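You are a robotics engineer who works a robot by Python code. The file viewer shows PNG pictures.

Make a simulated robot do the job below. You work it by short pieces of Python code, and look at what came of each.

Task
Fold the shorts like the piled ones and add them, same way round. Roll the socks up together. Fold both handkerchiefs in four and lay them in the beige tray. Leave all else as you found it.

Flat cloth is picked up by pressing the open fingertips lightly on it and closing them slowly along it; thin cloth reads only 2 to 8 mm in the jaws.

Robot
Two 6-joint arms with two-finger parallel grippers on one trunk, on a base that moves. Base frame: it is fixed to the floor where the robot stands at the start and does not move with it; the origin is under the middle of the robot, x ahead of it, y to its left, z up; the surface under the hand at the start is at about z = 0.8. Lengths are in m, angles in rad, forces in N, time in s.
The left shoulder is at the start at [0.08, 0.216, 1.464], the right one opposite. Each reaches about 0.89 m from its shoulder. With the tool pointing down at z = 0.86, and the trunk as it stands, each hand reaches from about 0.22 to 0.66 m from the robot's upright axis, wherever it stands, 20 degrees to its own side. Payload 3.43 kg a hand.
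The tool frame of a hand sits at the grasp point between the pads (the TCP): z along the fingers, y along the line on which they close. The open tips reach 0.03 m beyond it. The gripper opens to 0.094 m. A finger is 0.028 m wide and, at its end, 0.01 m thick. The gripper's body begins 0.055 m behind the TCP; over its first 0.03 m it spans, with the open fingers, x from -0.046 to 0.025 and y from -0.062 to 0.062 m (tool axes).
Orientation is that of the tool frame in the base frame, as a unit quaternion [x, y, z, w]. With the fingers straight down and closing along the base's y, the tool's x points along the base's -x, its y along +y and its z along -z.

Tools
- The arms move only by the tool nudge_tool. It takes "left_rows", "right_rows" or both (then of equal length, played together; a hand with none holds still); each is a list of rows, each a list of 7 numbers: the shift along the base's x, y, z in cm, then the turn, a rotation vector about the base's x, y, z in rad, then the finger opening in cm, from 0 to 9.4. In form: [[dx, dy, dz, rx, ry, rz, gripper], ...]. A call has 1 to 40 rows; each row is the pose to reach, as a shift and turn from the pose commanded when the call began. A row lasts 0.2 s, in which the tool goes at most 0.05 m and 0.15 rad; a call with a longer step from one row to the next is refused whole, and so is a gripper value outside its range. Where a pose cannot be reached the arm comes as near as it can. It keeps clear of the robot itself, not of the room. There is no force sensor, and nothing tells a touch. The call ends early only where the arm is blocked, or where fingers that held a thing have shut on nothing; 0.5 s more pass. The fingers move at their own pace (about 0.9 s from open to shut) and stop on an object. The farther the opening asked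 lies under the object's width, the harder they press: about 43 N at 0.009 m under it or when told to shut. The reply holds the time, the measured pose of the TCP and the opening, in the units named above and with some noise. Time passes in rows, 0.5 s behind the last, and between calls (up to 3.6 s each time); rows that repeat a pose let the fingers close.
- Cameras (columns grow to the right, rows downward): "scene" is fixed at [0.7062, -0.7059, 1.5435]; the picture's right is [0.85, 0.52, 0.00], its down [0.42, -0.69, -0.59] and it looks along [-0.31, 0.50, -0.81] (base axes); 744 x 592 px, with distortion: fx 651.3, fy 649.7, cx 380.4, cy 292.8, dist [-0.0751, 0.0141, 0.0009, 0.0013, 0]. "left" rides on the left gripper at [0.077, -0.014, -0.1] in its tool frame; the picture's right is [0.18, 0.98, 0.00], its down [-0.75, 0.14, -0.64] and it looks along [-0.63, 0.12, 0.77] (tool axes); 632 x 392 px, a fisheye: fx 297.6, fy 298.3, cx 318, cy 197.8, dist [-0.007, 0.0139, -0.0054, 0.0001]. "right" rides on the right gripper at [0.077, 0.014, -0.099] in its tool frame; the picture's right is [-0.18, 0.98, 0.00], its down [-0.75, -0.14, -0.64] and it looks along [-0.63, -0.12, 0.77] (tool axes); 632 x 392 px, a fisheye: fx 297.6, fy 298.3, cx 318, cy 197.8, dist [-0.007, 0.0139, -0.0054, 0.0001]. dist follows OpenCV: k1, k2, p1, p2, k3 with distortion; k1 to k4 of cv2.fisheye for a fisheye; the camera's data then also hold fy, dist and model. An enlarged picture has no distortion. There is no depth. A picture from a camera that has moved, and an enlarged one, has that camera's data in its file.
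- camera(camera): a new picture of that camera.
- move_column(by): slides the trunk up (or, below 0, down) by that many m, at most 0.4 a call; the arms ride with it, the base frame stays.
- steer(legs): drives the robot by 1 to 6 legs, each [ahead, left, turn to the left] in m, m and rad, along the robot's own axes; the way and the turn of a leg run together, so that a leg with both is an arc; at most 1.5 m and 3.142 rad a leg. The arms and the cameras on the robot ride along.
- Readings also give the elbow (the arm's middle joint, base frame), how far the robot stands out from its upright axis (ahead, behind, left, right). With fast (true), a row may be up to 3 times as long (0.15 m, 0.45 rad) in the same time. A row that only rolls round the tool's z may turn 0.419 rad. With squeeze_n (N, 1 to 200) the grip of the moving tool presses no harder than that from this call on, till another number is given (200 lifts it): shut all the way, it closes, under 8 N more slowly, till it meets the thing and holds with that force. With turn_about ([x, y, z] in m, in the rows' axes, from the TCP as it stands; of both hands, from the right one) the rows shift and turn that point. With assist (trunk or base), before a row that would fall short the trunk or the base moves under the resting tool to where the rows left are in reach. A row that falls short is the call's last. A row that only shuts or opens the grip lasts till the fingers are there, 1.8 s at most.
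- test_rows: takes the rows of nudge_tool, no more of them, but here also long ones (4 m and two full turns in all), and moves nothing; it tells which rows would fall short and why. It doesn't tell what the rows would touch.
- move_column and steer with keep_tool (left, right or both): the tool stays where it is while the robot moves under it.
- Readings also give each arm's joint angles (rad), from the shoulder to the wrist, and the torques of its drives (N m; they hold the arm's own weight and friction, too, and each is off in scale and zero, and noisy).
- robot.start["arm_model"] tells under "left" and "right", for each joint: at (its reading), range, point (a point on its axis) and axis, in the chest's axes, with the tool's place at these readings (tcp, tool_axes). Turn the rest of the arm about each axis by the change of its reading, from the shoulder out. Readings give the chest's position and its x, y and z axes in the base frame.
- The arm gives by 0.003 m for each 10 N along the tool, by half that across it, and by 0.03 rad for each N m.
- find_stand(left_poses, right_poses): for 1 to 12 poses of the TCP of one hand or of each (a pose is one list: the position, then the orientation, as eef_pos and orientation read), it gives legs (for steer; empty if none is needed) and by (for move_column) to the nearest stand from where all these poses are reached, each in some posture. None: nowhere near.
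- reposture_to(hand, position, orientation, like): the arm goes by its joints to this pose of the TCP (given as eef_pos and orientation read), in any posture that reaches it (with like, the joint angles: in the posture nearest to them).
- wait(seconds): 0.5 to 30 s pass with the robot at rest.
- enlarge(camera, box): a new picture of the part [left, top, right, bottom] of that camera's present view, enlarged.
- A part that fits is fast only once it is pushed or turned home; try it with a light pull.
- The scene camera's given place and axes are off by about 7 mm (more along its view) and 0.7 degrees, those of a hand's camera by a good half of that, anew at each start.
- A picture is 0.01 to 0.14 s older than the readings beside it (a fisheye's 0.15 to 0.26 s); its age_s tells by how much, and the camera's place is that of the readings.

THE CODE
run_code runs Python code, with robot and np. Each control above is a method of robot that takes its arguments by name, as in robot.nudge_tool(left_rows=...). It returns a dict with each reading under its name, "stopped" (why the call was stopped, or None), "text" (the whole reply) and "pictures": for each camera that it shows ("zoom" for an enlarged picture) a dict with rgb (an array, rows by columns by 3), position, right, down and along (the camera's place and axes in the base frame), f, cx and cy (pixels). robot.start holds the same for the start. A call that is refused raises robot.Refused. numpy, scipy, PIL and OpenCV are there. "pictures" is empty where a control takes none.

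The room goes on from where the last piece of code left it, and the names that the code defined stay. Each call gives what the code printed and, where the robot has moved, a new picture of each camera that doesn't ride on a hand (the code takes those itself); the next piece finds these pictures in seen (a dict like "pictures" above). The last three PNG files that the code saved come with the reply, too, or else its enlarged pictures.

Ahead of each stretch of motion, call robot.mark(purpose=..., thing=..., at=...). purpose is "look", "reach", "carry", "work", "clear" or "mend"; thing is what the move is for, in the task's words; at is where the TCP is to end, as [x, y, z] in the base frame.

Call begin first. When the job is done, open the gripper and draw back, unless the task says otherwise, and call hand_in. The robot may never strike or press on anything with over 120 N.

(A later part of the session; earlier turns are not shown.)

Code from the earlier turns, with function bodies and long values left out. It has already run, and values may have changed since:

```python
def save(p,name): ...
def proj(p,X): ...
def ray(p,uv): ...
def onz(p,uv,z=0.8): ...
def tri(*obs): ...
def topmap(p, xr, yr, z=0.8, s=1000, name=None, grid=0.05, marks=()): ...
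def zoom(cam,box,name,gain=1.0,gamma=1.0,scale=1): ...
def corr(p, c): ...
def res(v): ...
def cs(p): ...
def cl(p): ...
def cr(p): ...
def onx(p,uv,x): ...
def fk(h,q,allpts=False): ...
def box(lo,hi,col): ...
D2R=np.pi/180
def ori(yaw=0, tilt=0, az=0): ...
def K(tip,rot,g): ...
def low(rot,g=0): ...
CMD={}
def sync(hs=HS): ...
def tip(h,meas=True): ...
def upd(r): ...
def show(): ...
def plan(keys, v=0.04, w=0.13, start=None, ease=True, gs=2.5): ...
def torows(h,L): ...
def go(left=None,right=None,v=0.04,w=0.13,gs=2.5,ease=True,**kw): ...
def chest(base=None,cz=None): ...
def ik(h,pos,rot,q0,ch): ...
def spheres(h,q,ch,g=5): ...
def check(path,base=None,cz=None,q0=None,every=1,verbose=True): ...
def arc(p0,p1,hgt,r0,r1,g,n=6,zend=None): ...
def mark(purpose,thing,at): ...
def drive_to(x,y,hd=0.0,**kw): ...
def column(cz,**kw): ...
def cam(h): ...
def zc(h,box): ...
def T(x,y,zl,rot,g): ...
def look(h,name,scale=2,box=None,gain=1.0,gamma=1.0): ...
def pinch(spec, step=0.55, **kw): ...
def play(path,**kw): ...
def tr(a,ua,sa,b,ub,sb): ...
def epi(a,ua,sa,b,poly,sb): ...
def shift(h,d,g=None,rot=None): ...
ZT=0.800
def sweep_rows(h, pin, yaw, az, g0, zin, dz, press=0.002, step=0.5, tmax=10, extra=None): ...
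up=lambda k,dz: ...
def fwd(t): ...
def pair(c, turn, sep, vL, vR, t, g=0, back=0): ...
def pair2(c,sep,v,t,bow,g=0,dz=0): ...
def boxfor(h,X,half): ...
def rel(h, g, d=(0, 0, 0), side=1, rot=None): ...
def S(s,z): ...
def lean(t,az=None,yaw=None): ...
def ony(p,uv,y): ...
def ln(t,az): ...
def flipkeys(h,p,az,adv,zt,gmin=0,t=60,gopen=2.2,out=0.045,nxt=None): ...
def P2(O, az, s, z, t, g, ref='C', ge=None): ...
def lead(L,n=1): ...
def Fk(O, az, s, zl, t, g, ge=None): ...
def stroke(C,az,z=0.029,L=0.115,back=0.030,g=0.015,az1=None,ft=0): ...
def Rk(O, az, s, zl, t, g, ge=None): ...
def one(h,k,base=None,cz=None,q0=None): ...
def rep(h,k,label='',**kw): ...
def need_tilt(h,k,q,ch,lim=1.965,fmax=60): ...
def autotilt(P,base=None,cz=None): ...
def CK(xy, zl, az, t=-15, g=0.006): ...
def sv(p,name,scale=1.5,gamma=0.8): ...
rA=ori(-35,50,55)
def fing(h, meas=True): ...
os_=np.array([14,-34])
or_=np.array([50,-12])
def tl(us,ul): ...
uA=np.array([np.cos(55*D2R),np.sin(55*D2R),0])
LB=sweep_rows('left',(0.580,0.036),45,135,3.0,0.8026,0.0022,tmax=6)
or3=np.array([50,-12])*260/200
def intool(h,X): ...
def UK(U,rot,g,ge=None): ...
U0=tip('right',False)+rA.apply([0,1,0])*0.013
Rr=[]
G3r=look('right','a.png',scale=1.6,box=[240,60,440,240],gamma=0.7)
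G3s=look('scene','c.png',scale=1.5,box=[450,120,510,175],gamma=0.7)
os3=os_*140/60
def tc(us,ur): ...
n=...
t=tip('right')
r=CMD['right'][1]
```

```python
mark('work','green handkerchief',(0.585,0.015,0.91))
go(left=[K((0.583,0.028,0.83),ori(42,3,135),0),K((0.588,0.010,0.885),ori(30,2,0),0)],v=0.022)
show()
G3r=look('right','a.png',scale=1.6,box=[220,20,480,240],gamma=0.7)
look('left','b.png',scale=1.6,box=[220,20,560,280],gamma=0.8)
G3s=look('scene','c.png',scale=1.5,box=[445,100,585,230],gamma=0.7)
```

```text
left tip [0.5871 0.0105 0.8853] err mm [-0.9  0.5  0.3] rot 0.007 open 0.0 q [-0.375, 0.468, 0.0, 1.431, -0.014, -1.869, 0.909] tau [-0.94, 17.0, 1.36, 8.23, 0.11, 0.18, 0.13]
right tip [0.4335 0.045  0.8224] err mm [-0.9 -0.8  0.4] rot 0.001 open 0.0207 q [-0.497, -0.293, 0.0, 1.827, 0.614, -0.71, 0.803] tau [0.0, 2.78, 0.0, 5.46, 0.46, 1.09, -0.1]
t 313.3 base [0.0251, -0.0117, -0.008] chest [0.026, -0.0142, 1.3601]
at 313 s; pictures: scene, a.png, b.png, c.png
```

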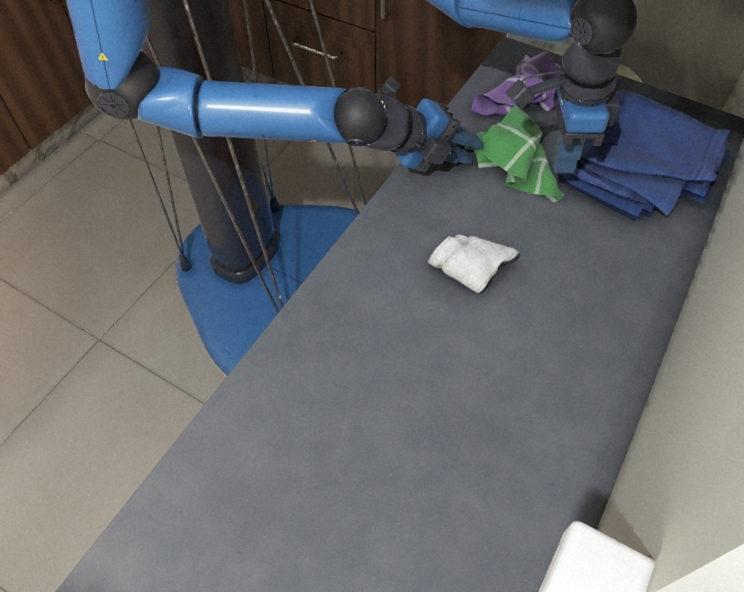

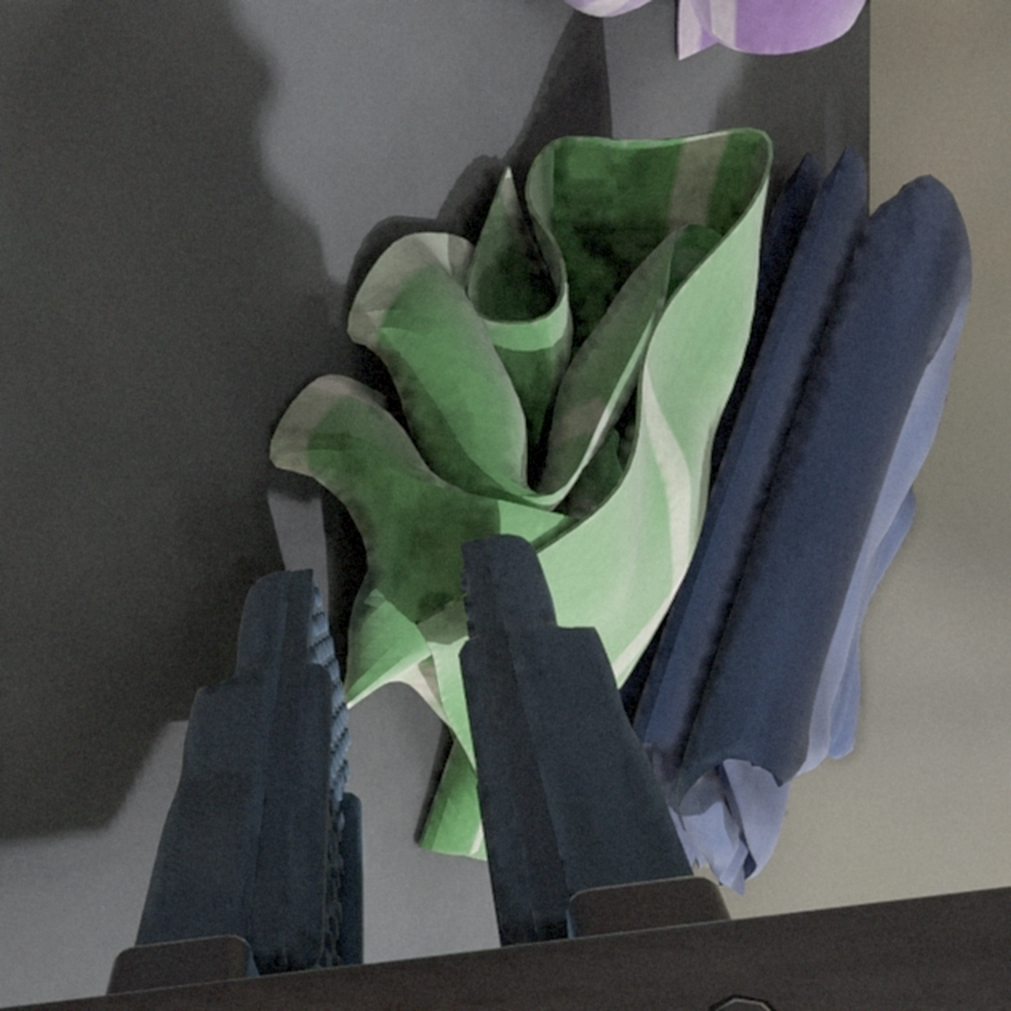

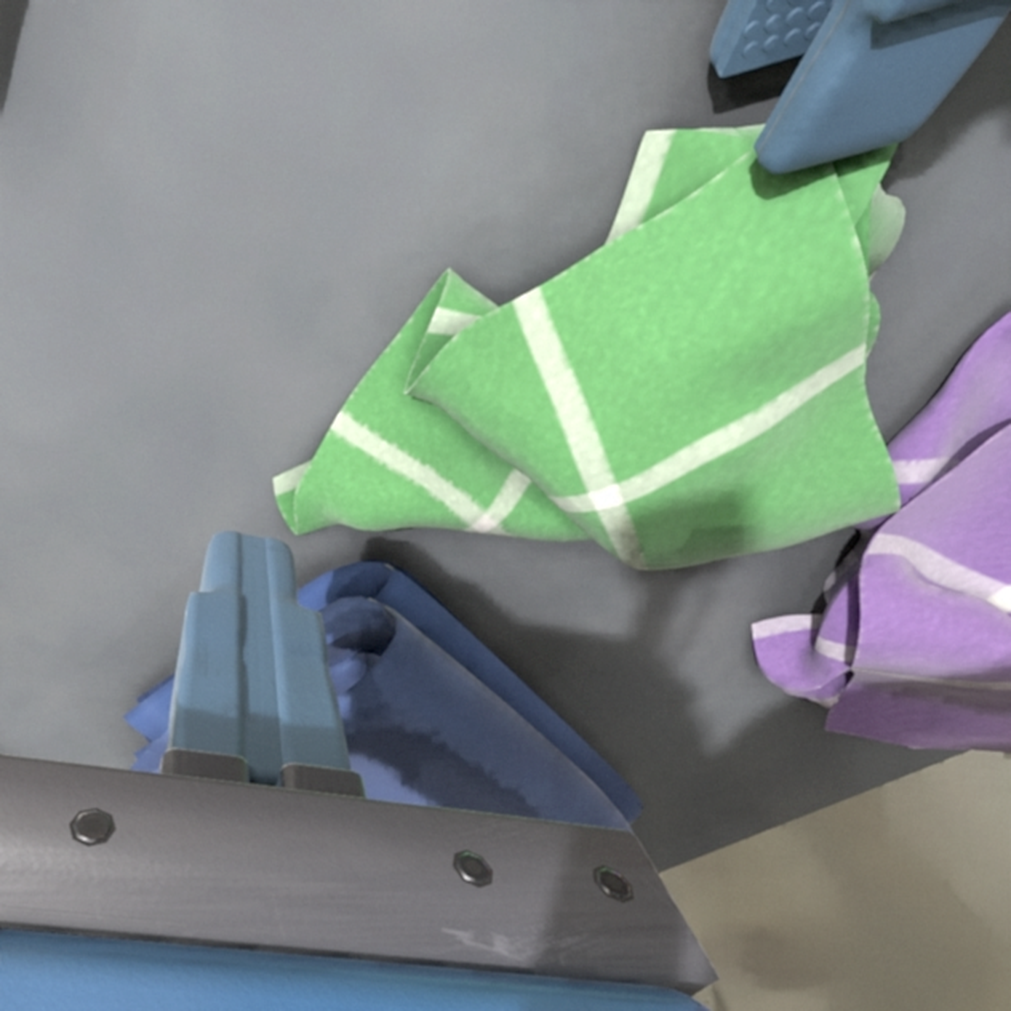

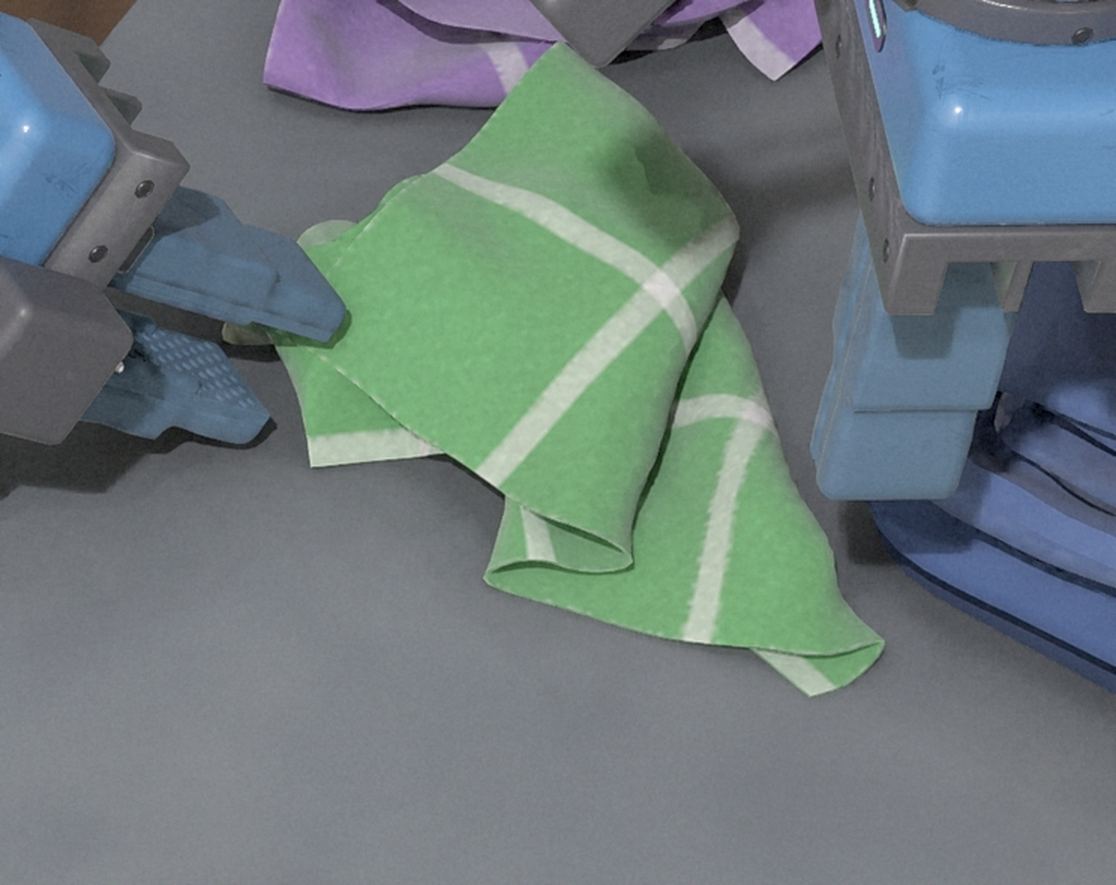

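```python
G4l=look('left','a.png',scale=1.6,box=[295,110,375,190],gamma=0.8)
G4s=look('scene','b.png',scale=1.5,box=[525,170,575,210],gamma=0.7)
topmap(G4l,(0.52,0.62),(-0.01,0.09),z=0.801,s=9000,name='c.png',grid=0.01)
G3l=zc('left',[220,20,560,280])
print(tr(G3l,(815,118),1.6,G3r,np.array([418,622])-or_,1.6))
```

```text
(array([0.438 , 0.0506, 0.8219]), np.float64(0.0021))
at 313 s; pictures: a.png, b.png, c.png
```

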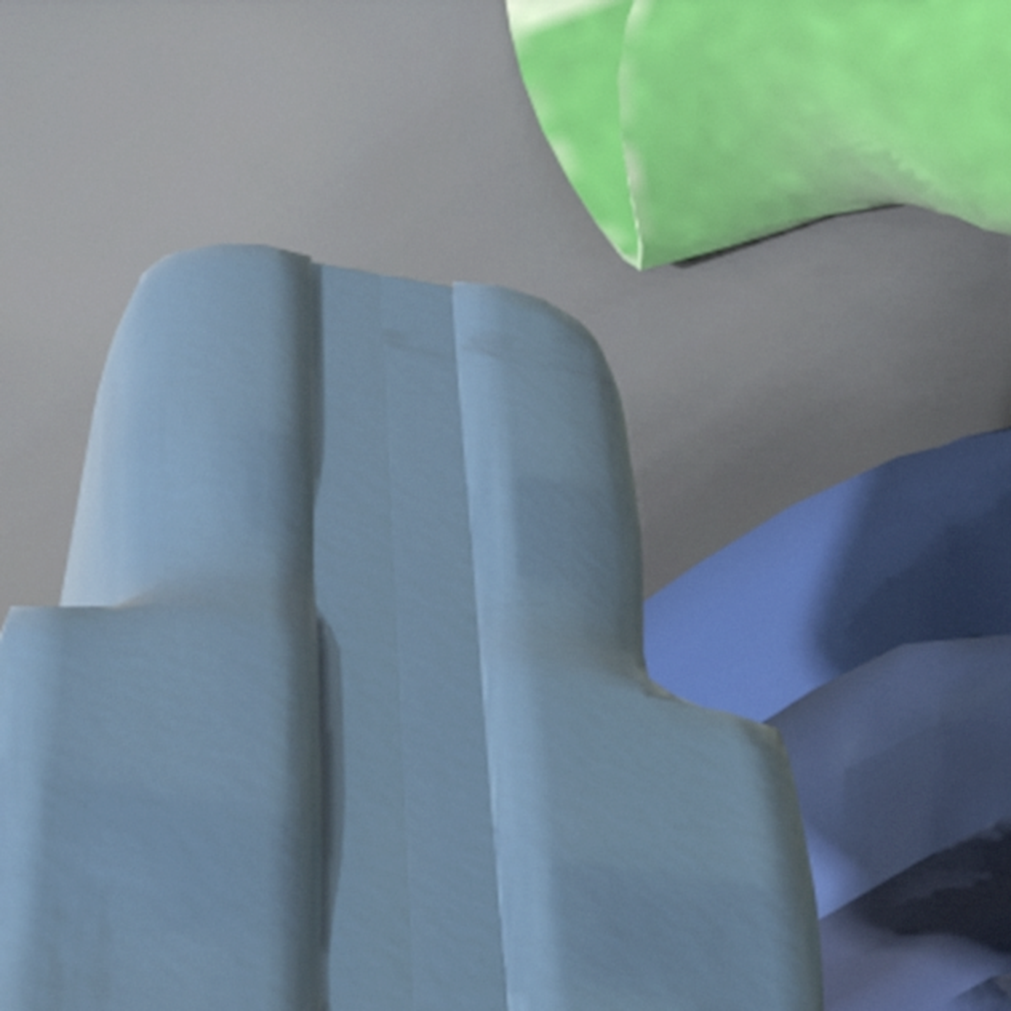

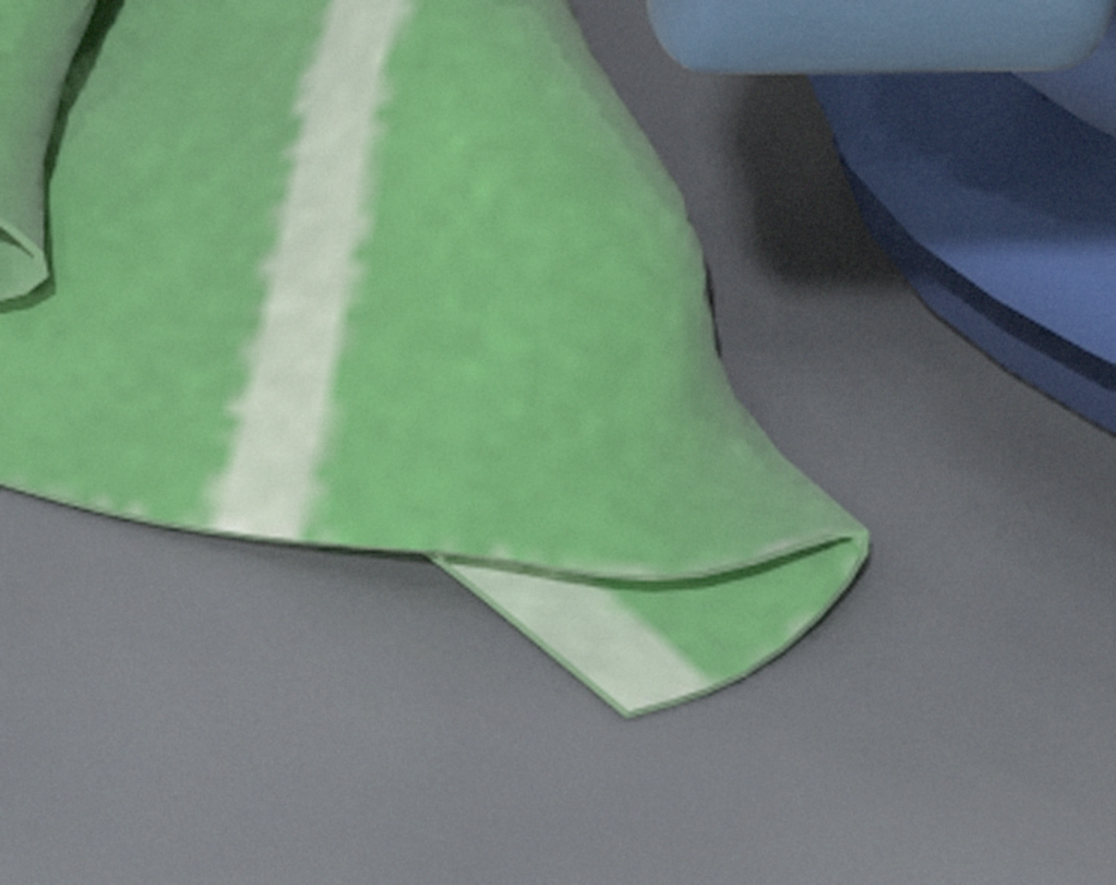

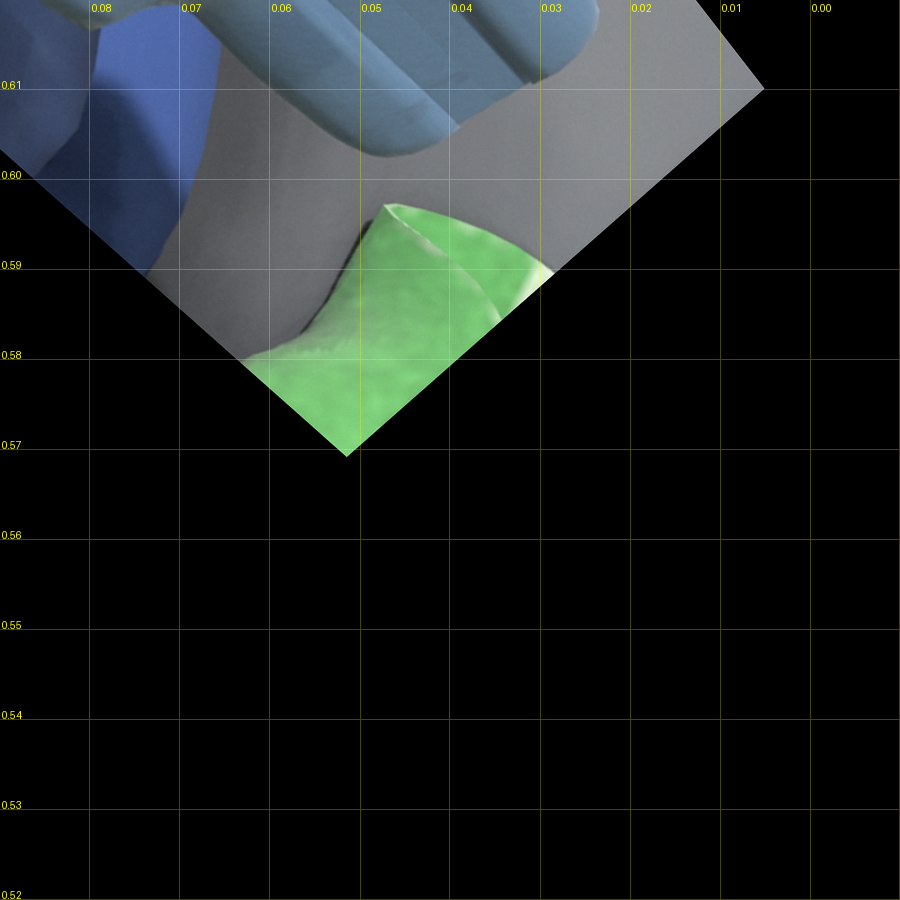

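```python
def dense(P,n=30):
    P=np.array(P,float); return np.concatenate([np.linspace(a,b,n,endpoint=False) for a,b in zip(P,P[1:])]+[P[-1:]])
def curve3(pa,Pa,sa,pb,Pb,sb,oa=(0,0),ob=(0,0)):
    D=dense(Pb); out=[]
    for u in Pa:
        c=[tri((pa,(np.array(u)-oa)/sa),(pb,(d-ob)/sb)) for d in D]
        i=int(np.argmin([np.max(x[1]) for x in c])); out.append(np.r_[c[i][0],np.max(c[i][1]),i/len(D)])
    return np.array(out).round(4)
Er=[(418,622),(430,655),(437,695),(443,720),(460,745),(475,770)]
El=[(815,118),(755,152),(700,187),(650,218),(607,243),(550,280),(520,293)]
Es=[(285,330),(300,340),(340,370),(385,408),(420,440),(455,460),(485,477)]
print(curve3(G3r,Er,1.6,G3l,El,1.6,or_,(5,7)))
print(curve3(G3r,Er,1.6,G3s,Es,1.5,or_,os_))
print(curve3(G3l,El,1.6,G3s,Es,1.5,(5,7),os_))
print('C',tr(G3l,(640,124),1.6,G3r,np.array([347,707])-or_,1.6),tr(G3l,(640,124),1.6,G3s,np.array([311,466])-os_,1.5))
# arch of the flap's striped edge
print(curve3(G3r,[(347,707),(375,690),(400,680),(420,692),(440,715)],1.6,G3l,[(645,131),(630,180),(607,243),(595,275)],1.6,or_,(5,7)))
print('AD edge',curve3(G3l,[(835,163),(855,230),(868,290),(865,355)],1.6,G3r,[(418,622),(465,598),(540,552),(590,510),(630,465),(640,420),(643,365),(665,305)],1.6,(5,7),or_))
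```

```text
[[0.4432 0.0504 0.8173 0.     0.1105]
 [0.4535 0.0479 0.8154 0.     0.2707]
 [0.4708 0.0449 0.8091 0.     0.5635]
 [0.4827 0.0426 0.8054 0.     0.7403]
 [0.4911 0.0397 0.8068 0.     0.8343]
 [0.497  0.0361 0.8093 0.     0.9613]]
[[0.4554 0.0544 0.8089 0.     0.4309]
 [0.4644 0.0511 0.8083 0.     0.5414]
 [0.4732 0.046  0.8082 0.0007 0.663 ]
 [0.4742 0.0418 0.8116 0.0014 0.663 ]
 [0.4757 0.0376 0.8162 0.0009 0.663 ]
 [0.4771 0.0335 0.8205 0.0007 0.663 ]]
[[0.4365 0.0523 0.819  0.     0.1492]
 [0.4479 0.0481 0.8193 0.     0.3039]
 [0.4582 0.046  0.817  0.     0.4309]
 [0.4683 0.044  0.8143 0.0001 0.5691]
 [0.4779 0.041  0.8136 0.     0.7127]
 [0.4924 0.0364 0.8157 0.     0.9613]
 [0.498  0.0301 0.8221 0.0021 0.9945]]
C (array([0.4564, 0.0337, 0.799 ]), np.float64(0.0015)) (array([0.4548, 0.0313, 0.8016]), np.float64(0.0024))
[[0.4593 0.0356 0.7973 0.     0.1538]
 [0.4666 0.042  0.7971 0.     0.4396]
 [0.473  0.0467 0.7977 0.0001 0.6264]
 [0.4752 0.0457 0.8021 0.     0.6593]
 [0.4753 0.0419 0.8087 0.     0.6154]]
AD edge [[0.4411 0.0588 0.8297 0.     0.1896]
 [0.4455 0.0711 0.8371 0.0001 0.346 ]
 [0.4492 0.0835 0.8415 0.0001 0.5166]
 [0.4531 0.1007 0.8393 0.     0.7488]]
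at 313 s; pictures: none, as the robot has not moved
```

```python
for n,uv,z in [('B',(273,479),0.801),('tip',(297,533),0.803),('e1',(296,495),0.804),('e2',(312,462),0.804),('e3',(330,425),0.804)]:
    print(n,onz(G3l,(np.array(uv)-(5,7))/1.6,z))
def OK_(xy,zl,az,t,g,side=1):
    # outer finger's contact (7 mm outside its pad) at xy; the other finger lies toward az and is raised by tilt t
    yaw=az-90 if side==1 else az+90
    rot=ori(yaw,t,az); u=np.array([np.cos(az*D2R)*np.cos(t*D2R),np.sin(az*D2R)*np.cos(t*D2R),np.sin(t*D2R)])
    return K(np.array([xy[0],xy[1],ZT+zl])+u*(0.007+g/200),rot,g)
mark('mend','green handkerchief',(0.58,0.04,0.85))
go(left=[K((0.584,0.03,0.85),ori(25,10,113),2.4),OK_((0.584,0.027),0.016,115,15,3.0)],
   right=[K((0.408,0.010,0.842),ori(-35,54,55),2.6),K((0.395,-0.04,0.885),ori(-30,48,52),3.4)],v=[0.03,0.03])
show()
G4l=look('left','a.png',scale=1.6,box=[230,60,410,220],gamma=0.8)
topmap(G4l,(0.54,0.62),(0.0,0.08),z=0.801,s=11000,name='c.png',grid=0.01)
```

```text
B [0.5863 0.0222 0.801 ]
tip [0.5951 0.0425 0.803 ]
e1 [0.5843 0.0315 0.804 ]
e2 [0.5722 0.0273 0.804 ]
e3 [0.5595 0.023  0.804 ]
left tip [0.576  0.046  0.8241] err mm [ 1.  -0.2  2.4] rot 0.006 open 0.0286 q [-0.394, 0.536, 0.0, 1.1, -0.185, -1.827, 0.813] tau [-0.21, 14.28, 0.9, 6.29, -0.15, -0.52, 0.12]
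right tip [ 0.3935 -0.0409  0.8852] err mm [-1.5 -0.9  0.2] rot 0.009 open 0.0352 q [-0.291, -0.463, 0.0, 2.227, 0.508, -1.094, 0.731] tau [-0.2, 0.7, 0.03, 5.15, 0.6, 1.13, -0.09]
t 314.9 base [0.0252, -0.0117, -0.008] chest [0.0259, -0.0143, 1.3601]
at 315 s; pictures: scene, a.png, c.png
```

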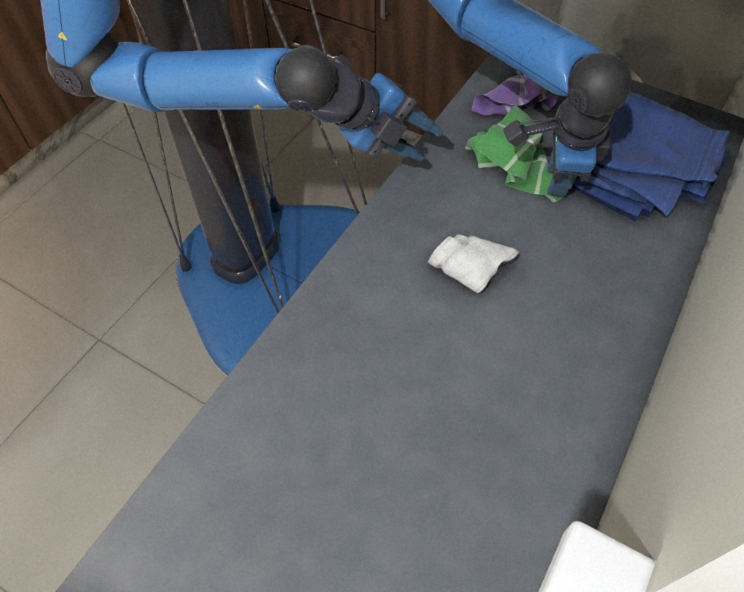

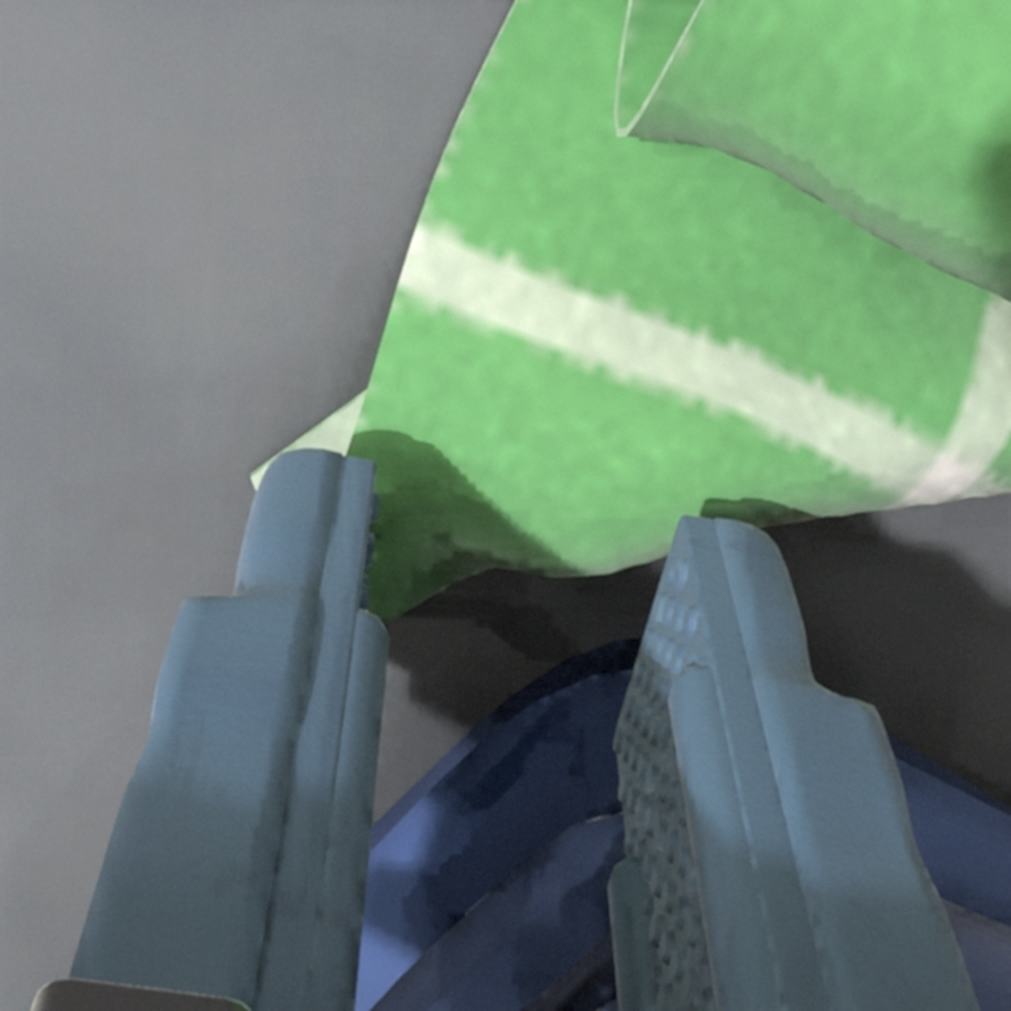

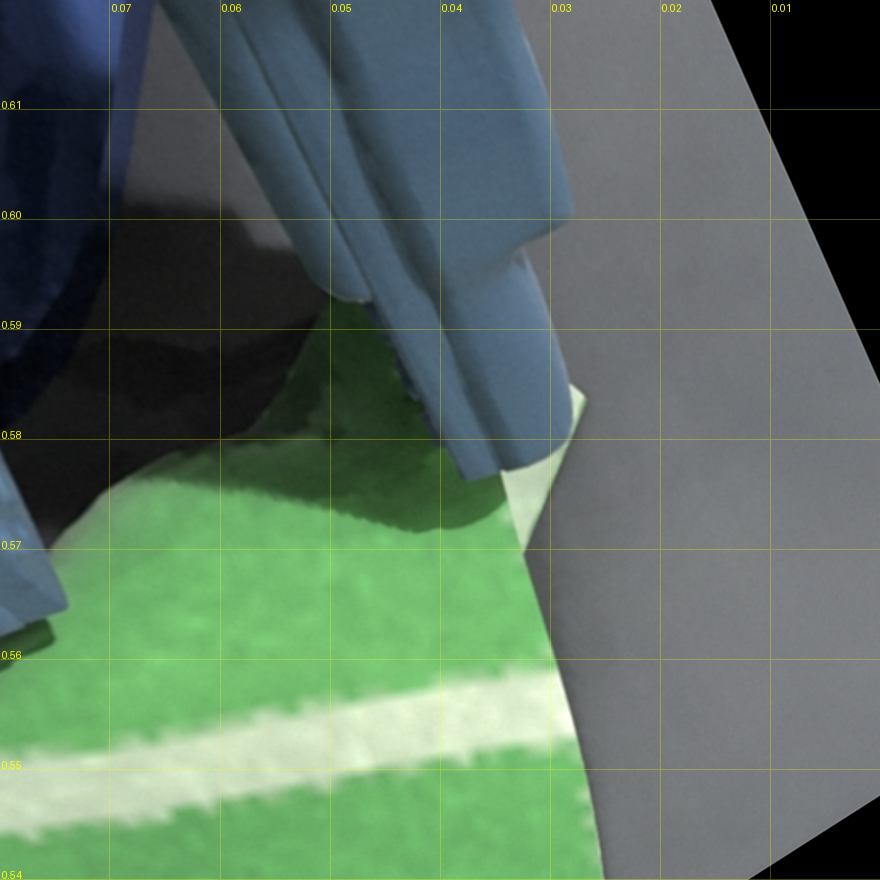

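```python
r=robot.camera(camera='left'); print({k:r[k] for k in r if k.startswith('left_')})
look('scene','b.png',scale=1.5,box=[530,150,610,220],gamma=0.6)
look('right','a.png',scale=1.6,box=boxfor('right',(0.58,0.06,0.82),50),gamma=0.6)
```

```text
{}
at 315 s; pictures: b.png, a.png
```

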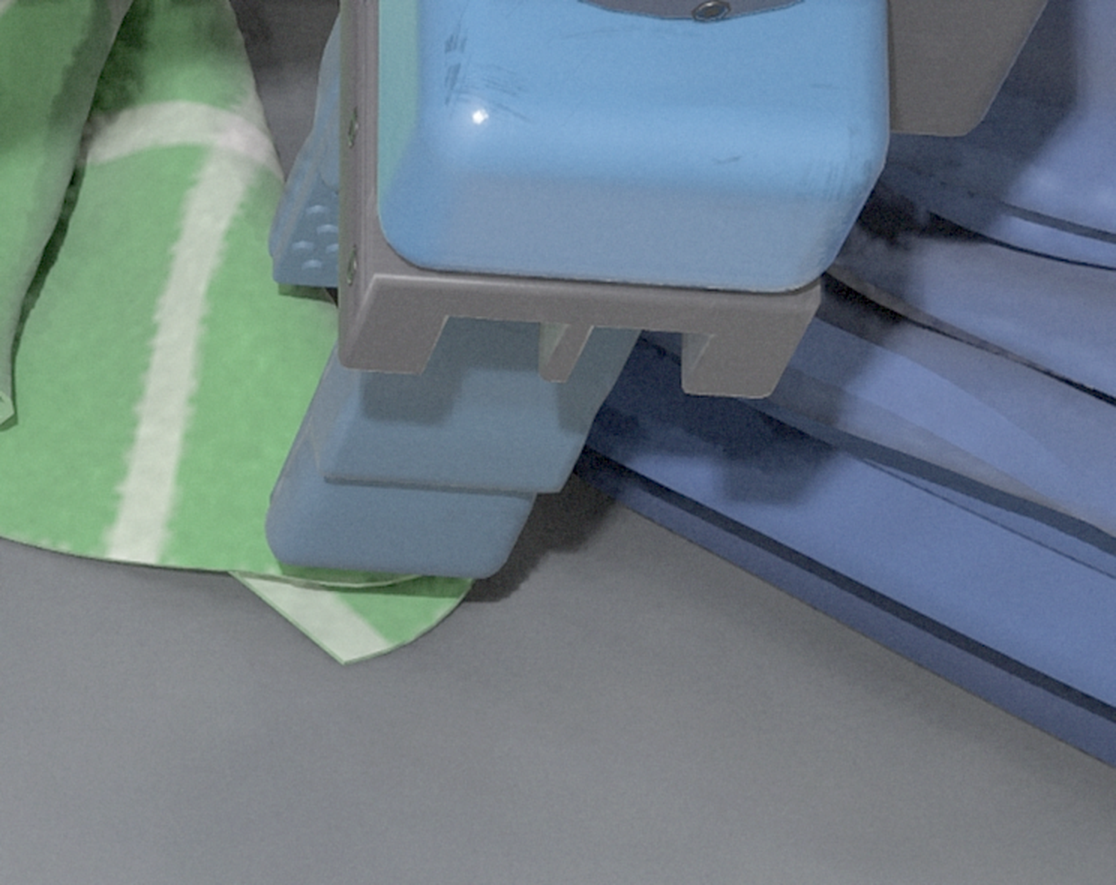

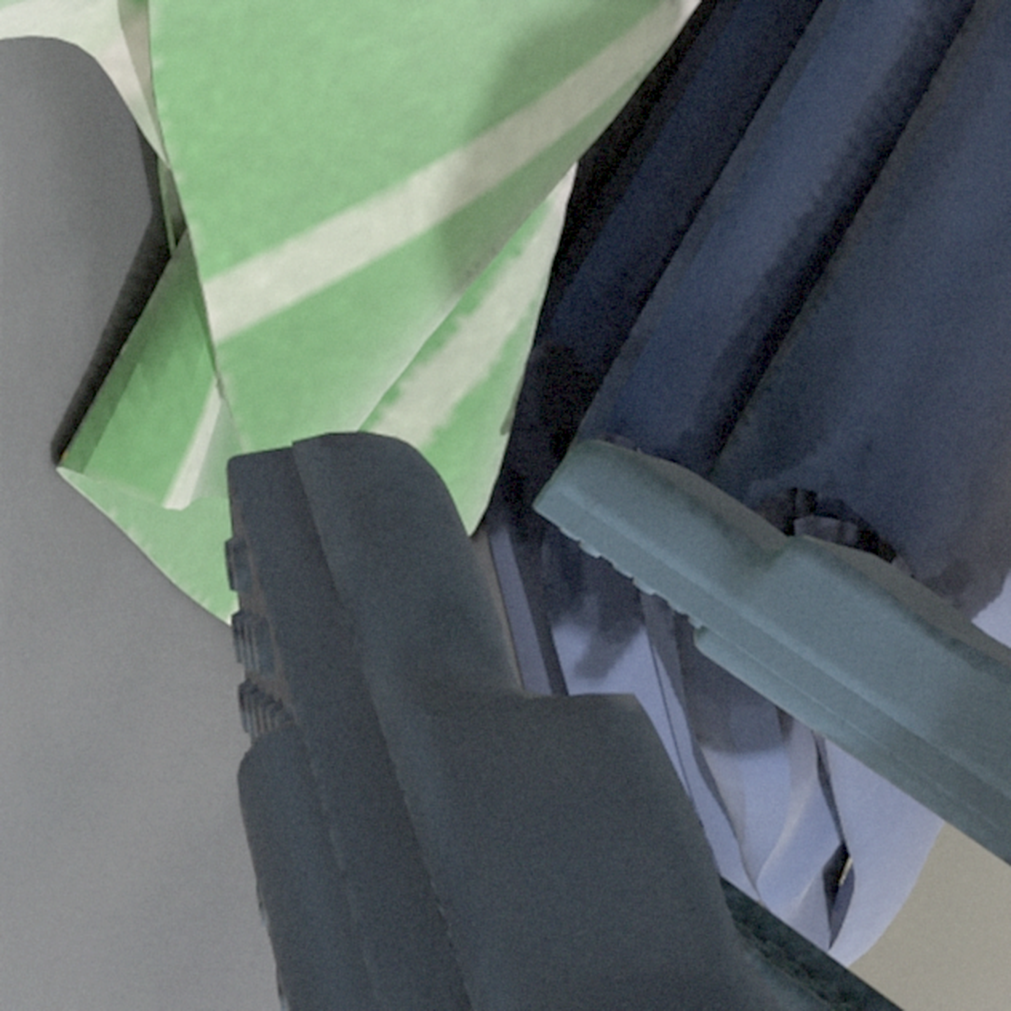

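```python
P=plan({'left':[OK_((0.5815,0.0312),-0.001,115,12,2.2)]},v=0.008)
Q=plan({'left':[OK_((0.584,0.005),-0.001,115,12,2.6),OK_((0.588,-0.020),-0.001,115,12,3.0)]},v=0.014,start={'left':P['left'][-1]})
play({'left':P['left']+[P['left'][-1]]+Q['left']}); show()
G4l=look('left','a.png',scale=1.6,box=[230,40,490,240],gamma=0.8)
look('scene','b.png',scale=1.5,box=[460,110,600,230],gamma=0.7)
topmap(G4l,(0.50,0.62),(-0.04,0.08),z=0.801,s=7000,name='c.png',grid=0.01)
```

```text
left tip [0.5781 0.0024 0.8056] err mm [-0.8  2.9  2. ] rot 0.008 open 0.0291 q [-0.454, 0.592, 0.0, 0.955, -0.136, -1.714, 0.894] tau [-3.9, 16.5, 0.99, 7.21, 1.5, 0.85, 0.18]
right tip [ 0.3936 -0.0401  0.8853] err mm [-1.4 -0.1  0.3] rot 0.005 open 0.0352 q [-0.291, -0.463, 0.0, 2.225, 0.508, -1.089, 0.728] tau [0.27, 0.11, -0.14, 5.08, 0.65, 1.1, -0.21]
t 316.9 base [0.0251, -0.0117, -0.008] chest [0.0253, -0.0134, 1.3601]
at 317 s; pictures: scene, a.png, b.png, c.png
```

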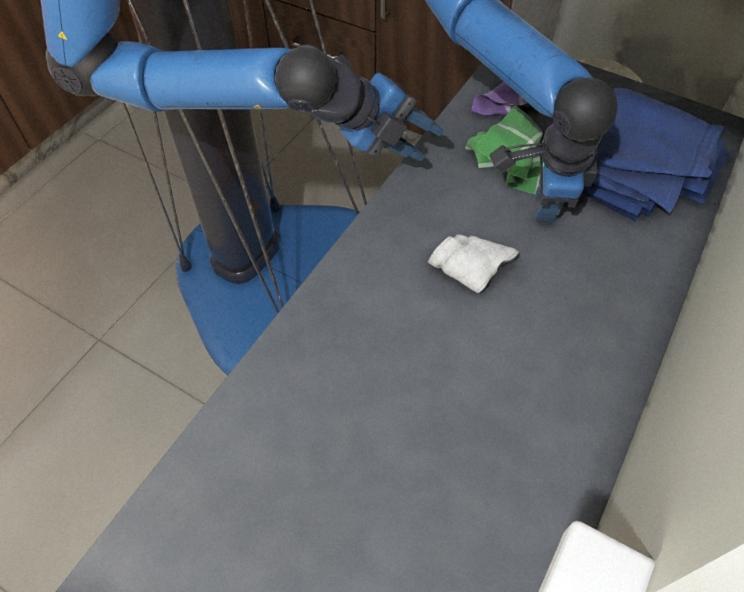

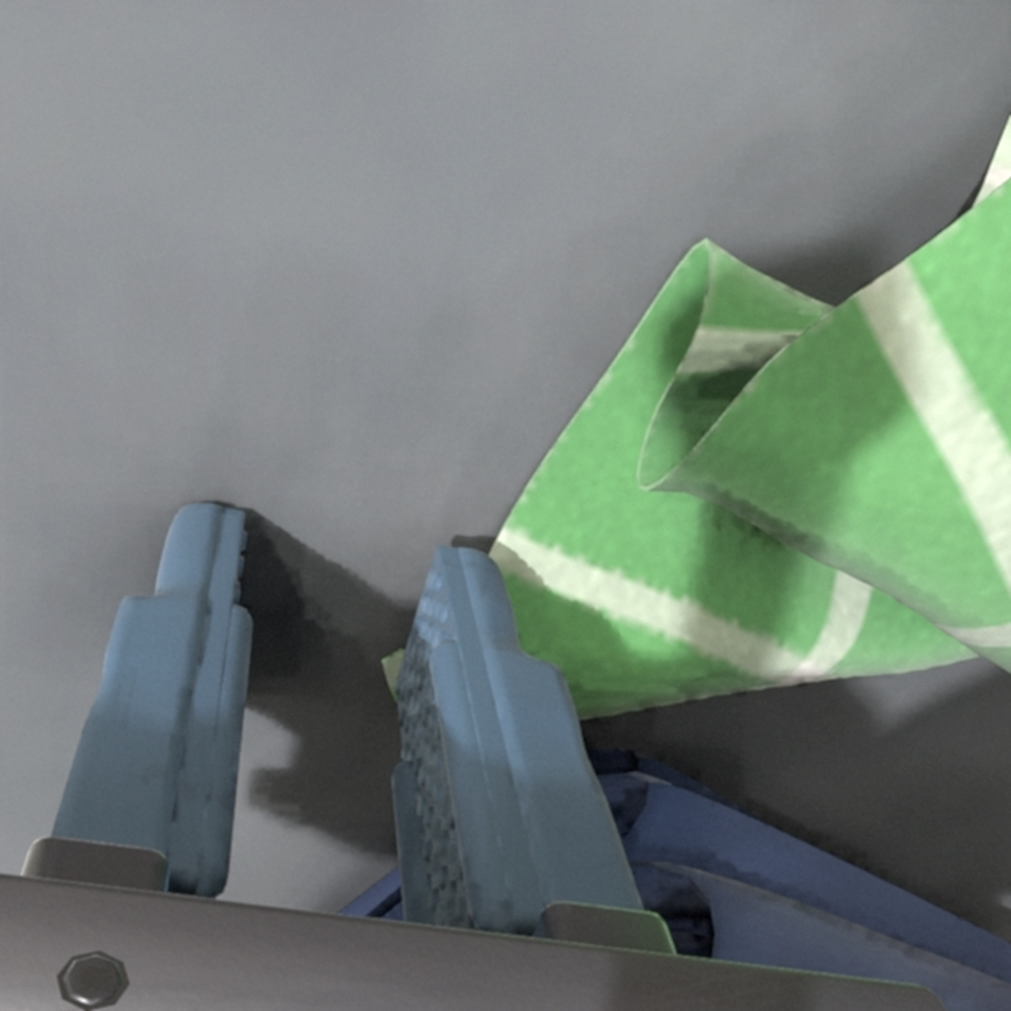

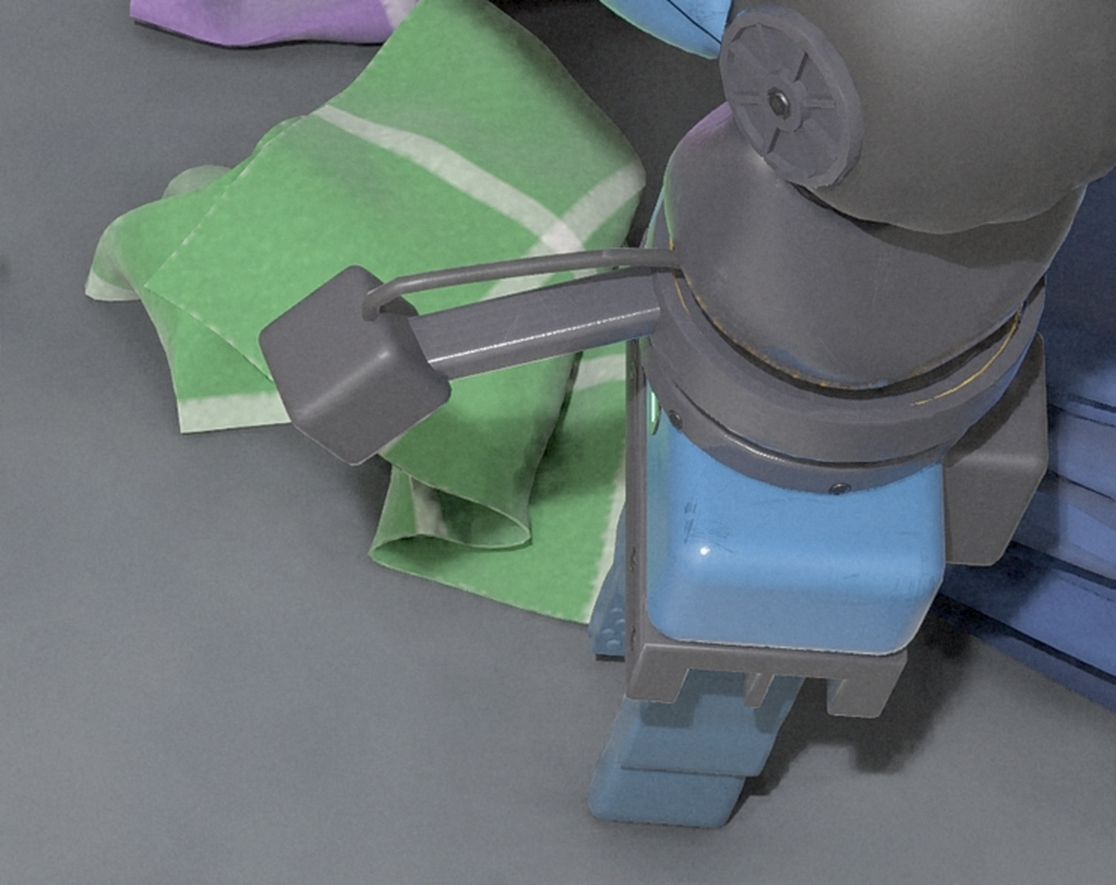

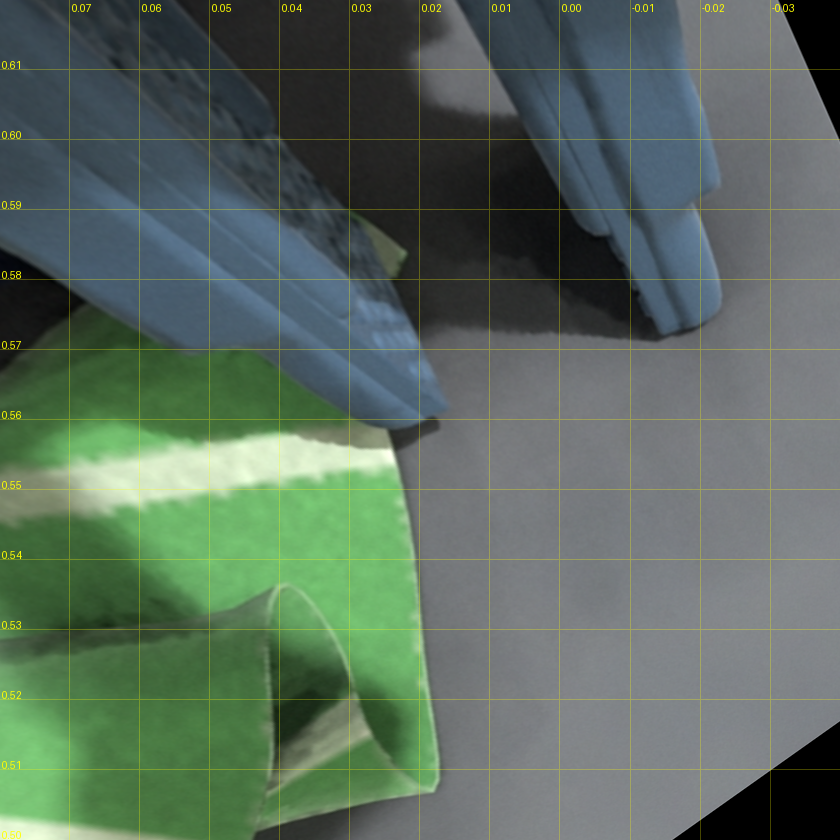

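```python
uu=np.array([np.cos(107*D2R),np.sin(107*D2R)]); c0=np.array([0.566,0.0263])+uu*(0.008+0.016)
rB=ori(17)
mark('reach','green handkerchief',(c0[0],c0[1],0.83))
P=plan({'left':[K((0.575,0.008,0.826),ori(22,8,115),3.0),K((c0[0]+0.001,c0[1]-0.004,0.826),rB,3.2),K((*c0,0.7992),rB,3.2)]},v=[0.02,0.02,0.011])
k=P['left'][-1]
play({'left':P['left']+[k]}); show()
look('left','a.png',scale=1.6,box=[200,60,440,240],gamma=0.8)
```

```text
left tip [0.5587 0.0499 0.802 ] err mm [-0.3  0.6  2.8] rot 0.005 open 0.0316 q [-0.312, 0.342, 0.0, 1.361, 0.003, -1.703, 0.62] tau [-0.69, 12.14, 0.93, 6.5, 0.1, 0.28, 0.18]
right tip [ 0.3933 -0.0404  0.8851] err mm [-1.7 -0.4  0.1] rot 0.005 open 0.0352 q [-0.291, -0.463, 0.0, 2.224, 0.51, -1.089, 0.728] tau [0.04, 0.34, -0.2, 5.33, 0.53, 1.0, -0.14]
t 319.1 base [0.0251, -0.0117, -0.008] chest [0.0248, -0.0139, 1.3601]
at 319 s; pictures: scene, a.png
```

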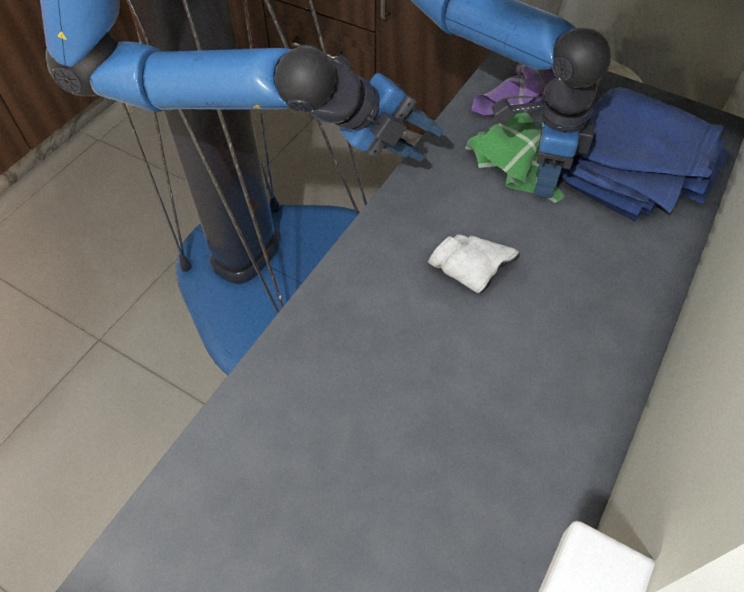

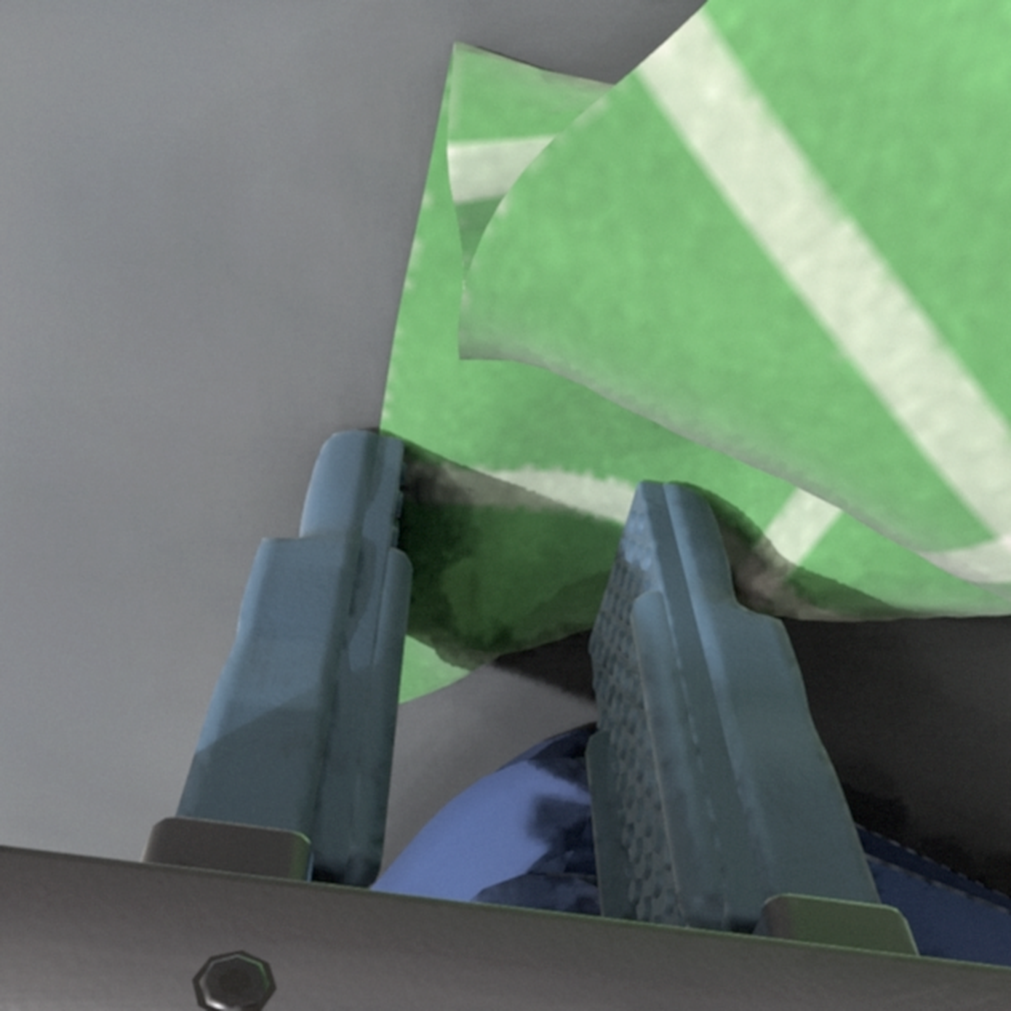

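```python
p0,r0,_=CMD['left']
play({'left':[(p0,r0,g) for g in (2.75,2.3,1.85,1.4)]+[(p0+np.array([0,0,0.0005]),r0,0.0)]*2}); show()
look('left','a.png',scale=1.6,box=[200,60,440,240],gamma=0.8)
look('scene','b.png',scale=1.5,box=[490,140,590,220],gamma=0.7)
look('right','c.png',scale=1.6,box=boxfor('right',(0.55,0.05,0.81),50),gamma=0.6)
```

```text
left tip [0.5587 0.0503 0.8023] err mm [-0.3  1.   2.6] rot 0.005 open 0.0019 q [-0.314, 0.344, 0.0, 1.361, 0.0, -1.707, 0.623] tau [-1.22, 12.65, 1.16, 6.6, 0.04, 0.09, 0.11]
right tip [ 0.3937 -0.0405  0.8851] err mm [-1.3 -0.5  0.1] rot 0.005 open 0.0352 q [-0.291, -0.463, 0.0, 2.224, 0.51, -1.089, 0.728] tau [0.12, 0.17, -0.11, 5.29, 0.55, 1.05, -0.15]
t 326.5 base [0.0251, -0.0117, -0.008] chest [0.0254, -0.014, 1.3601]
at 327 s; pictures: scene, a.png, b.png, c.png
```

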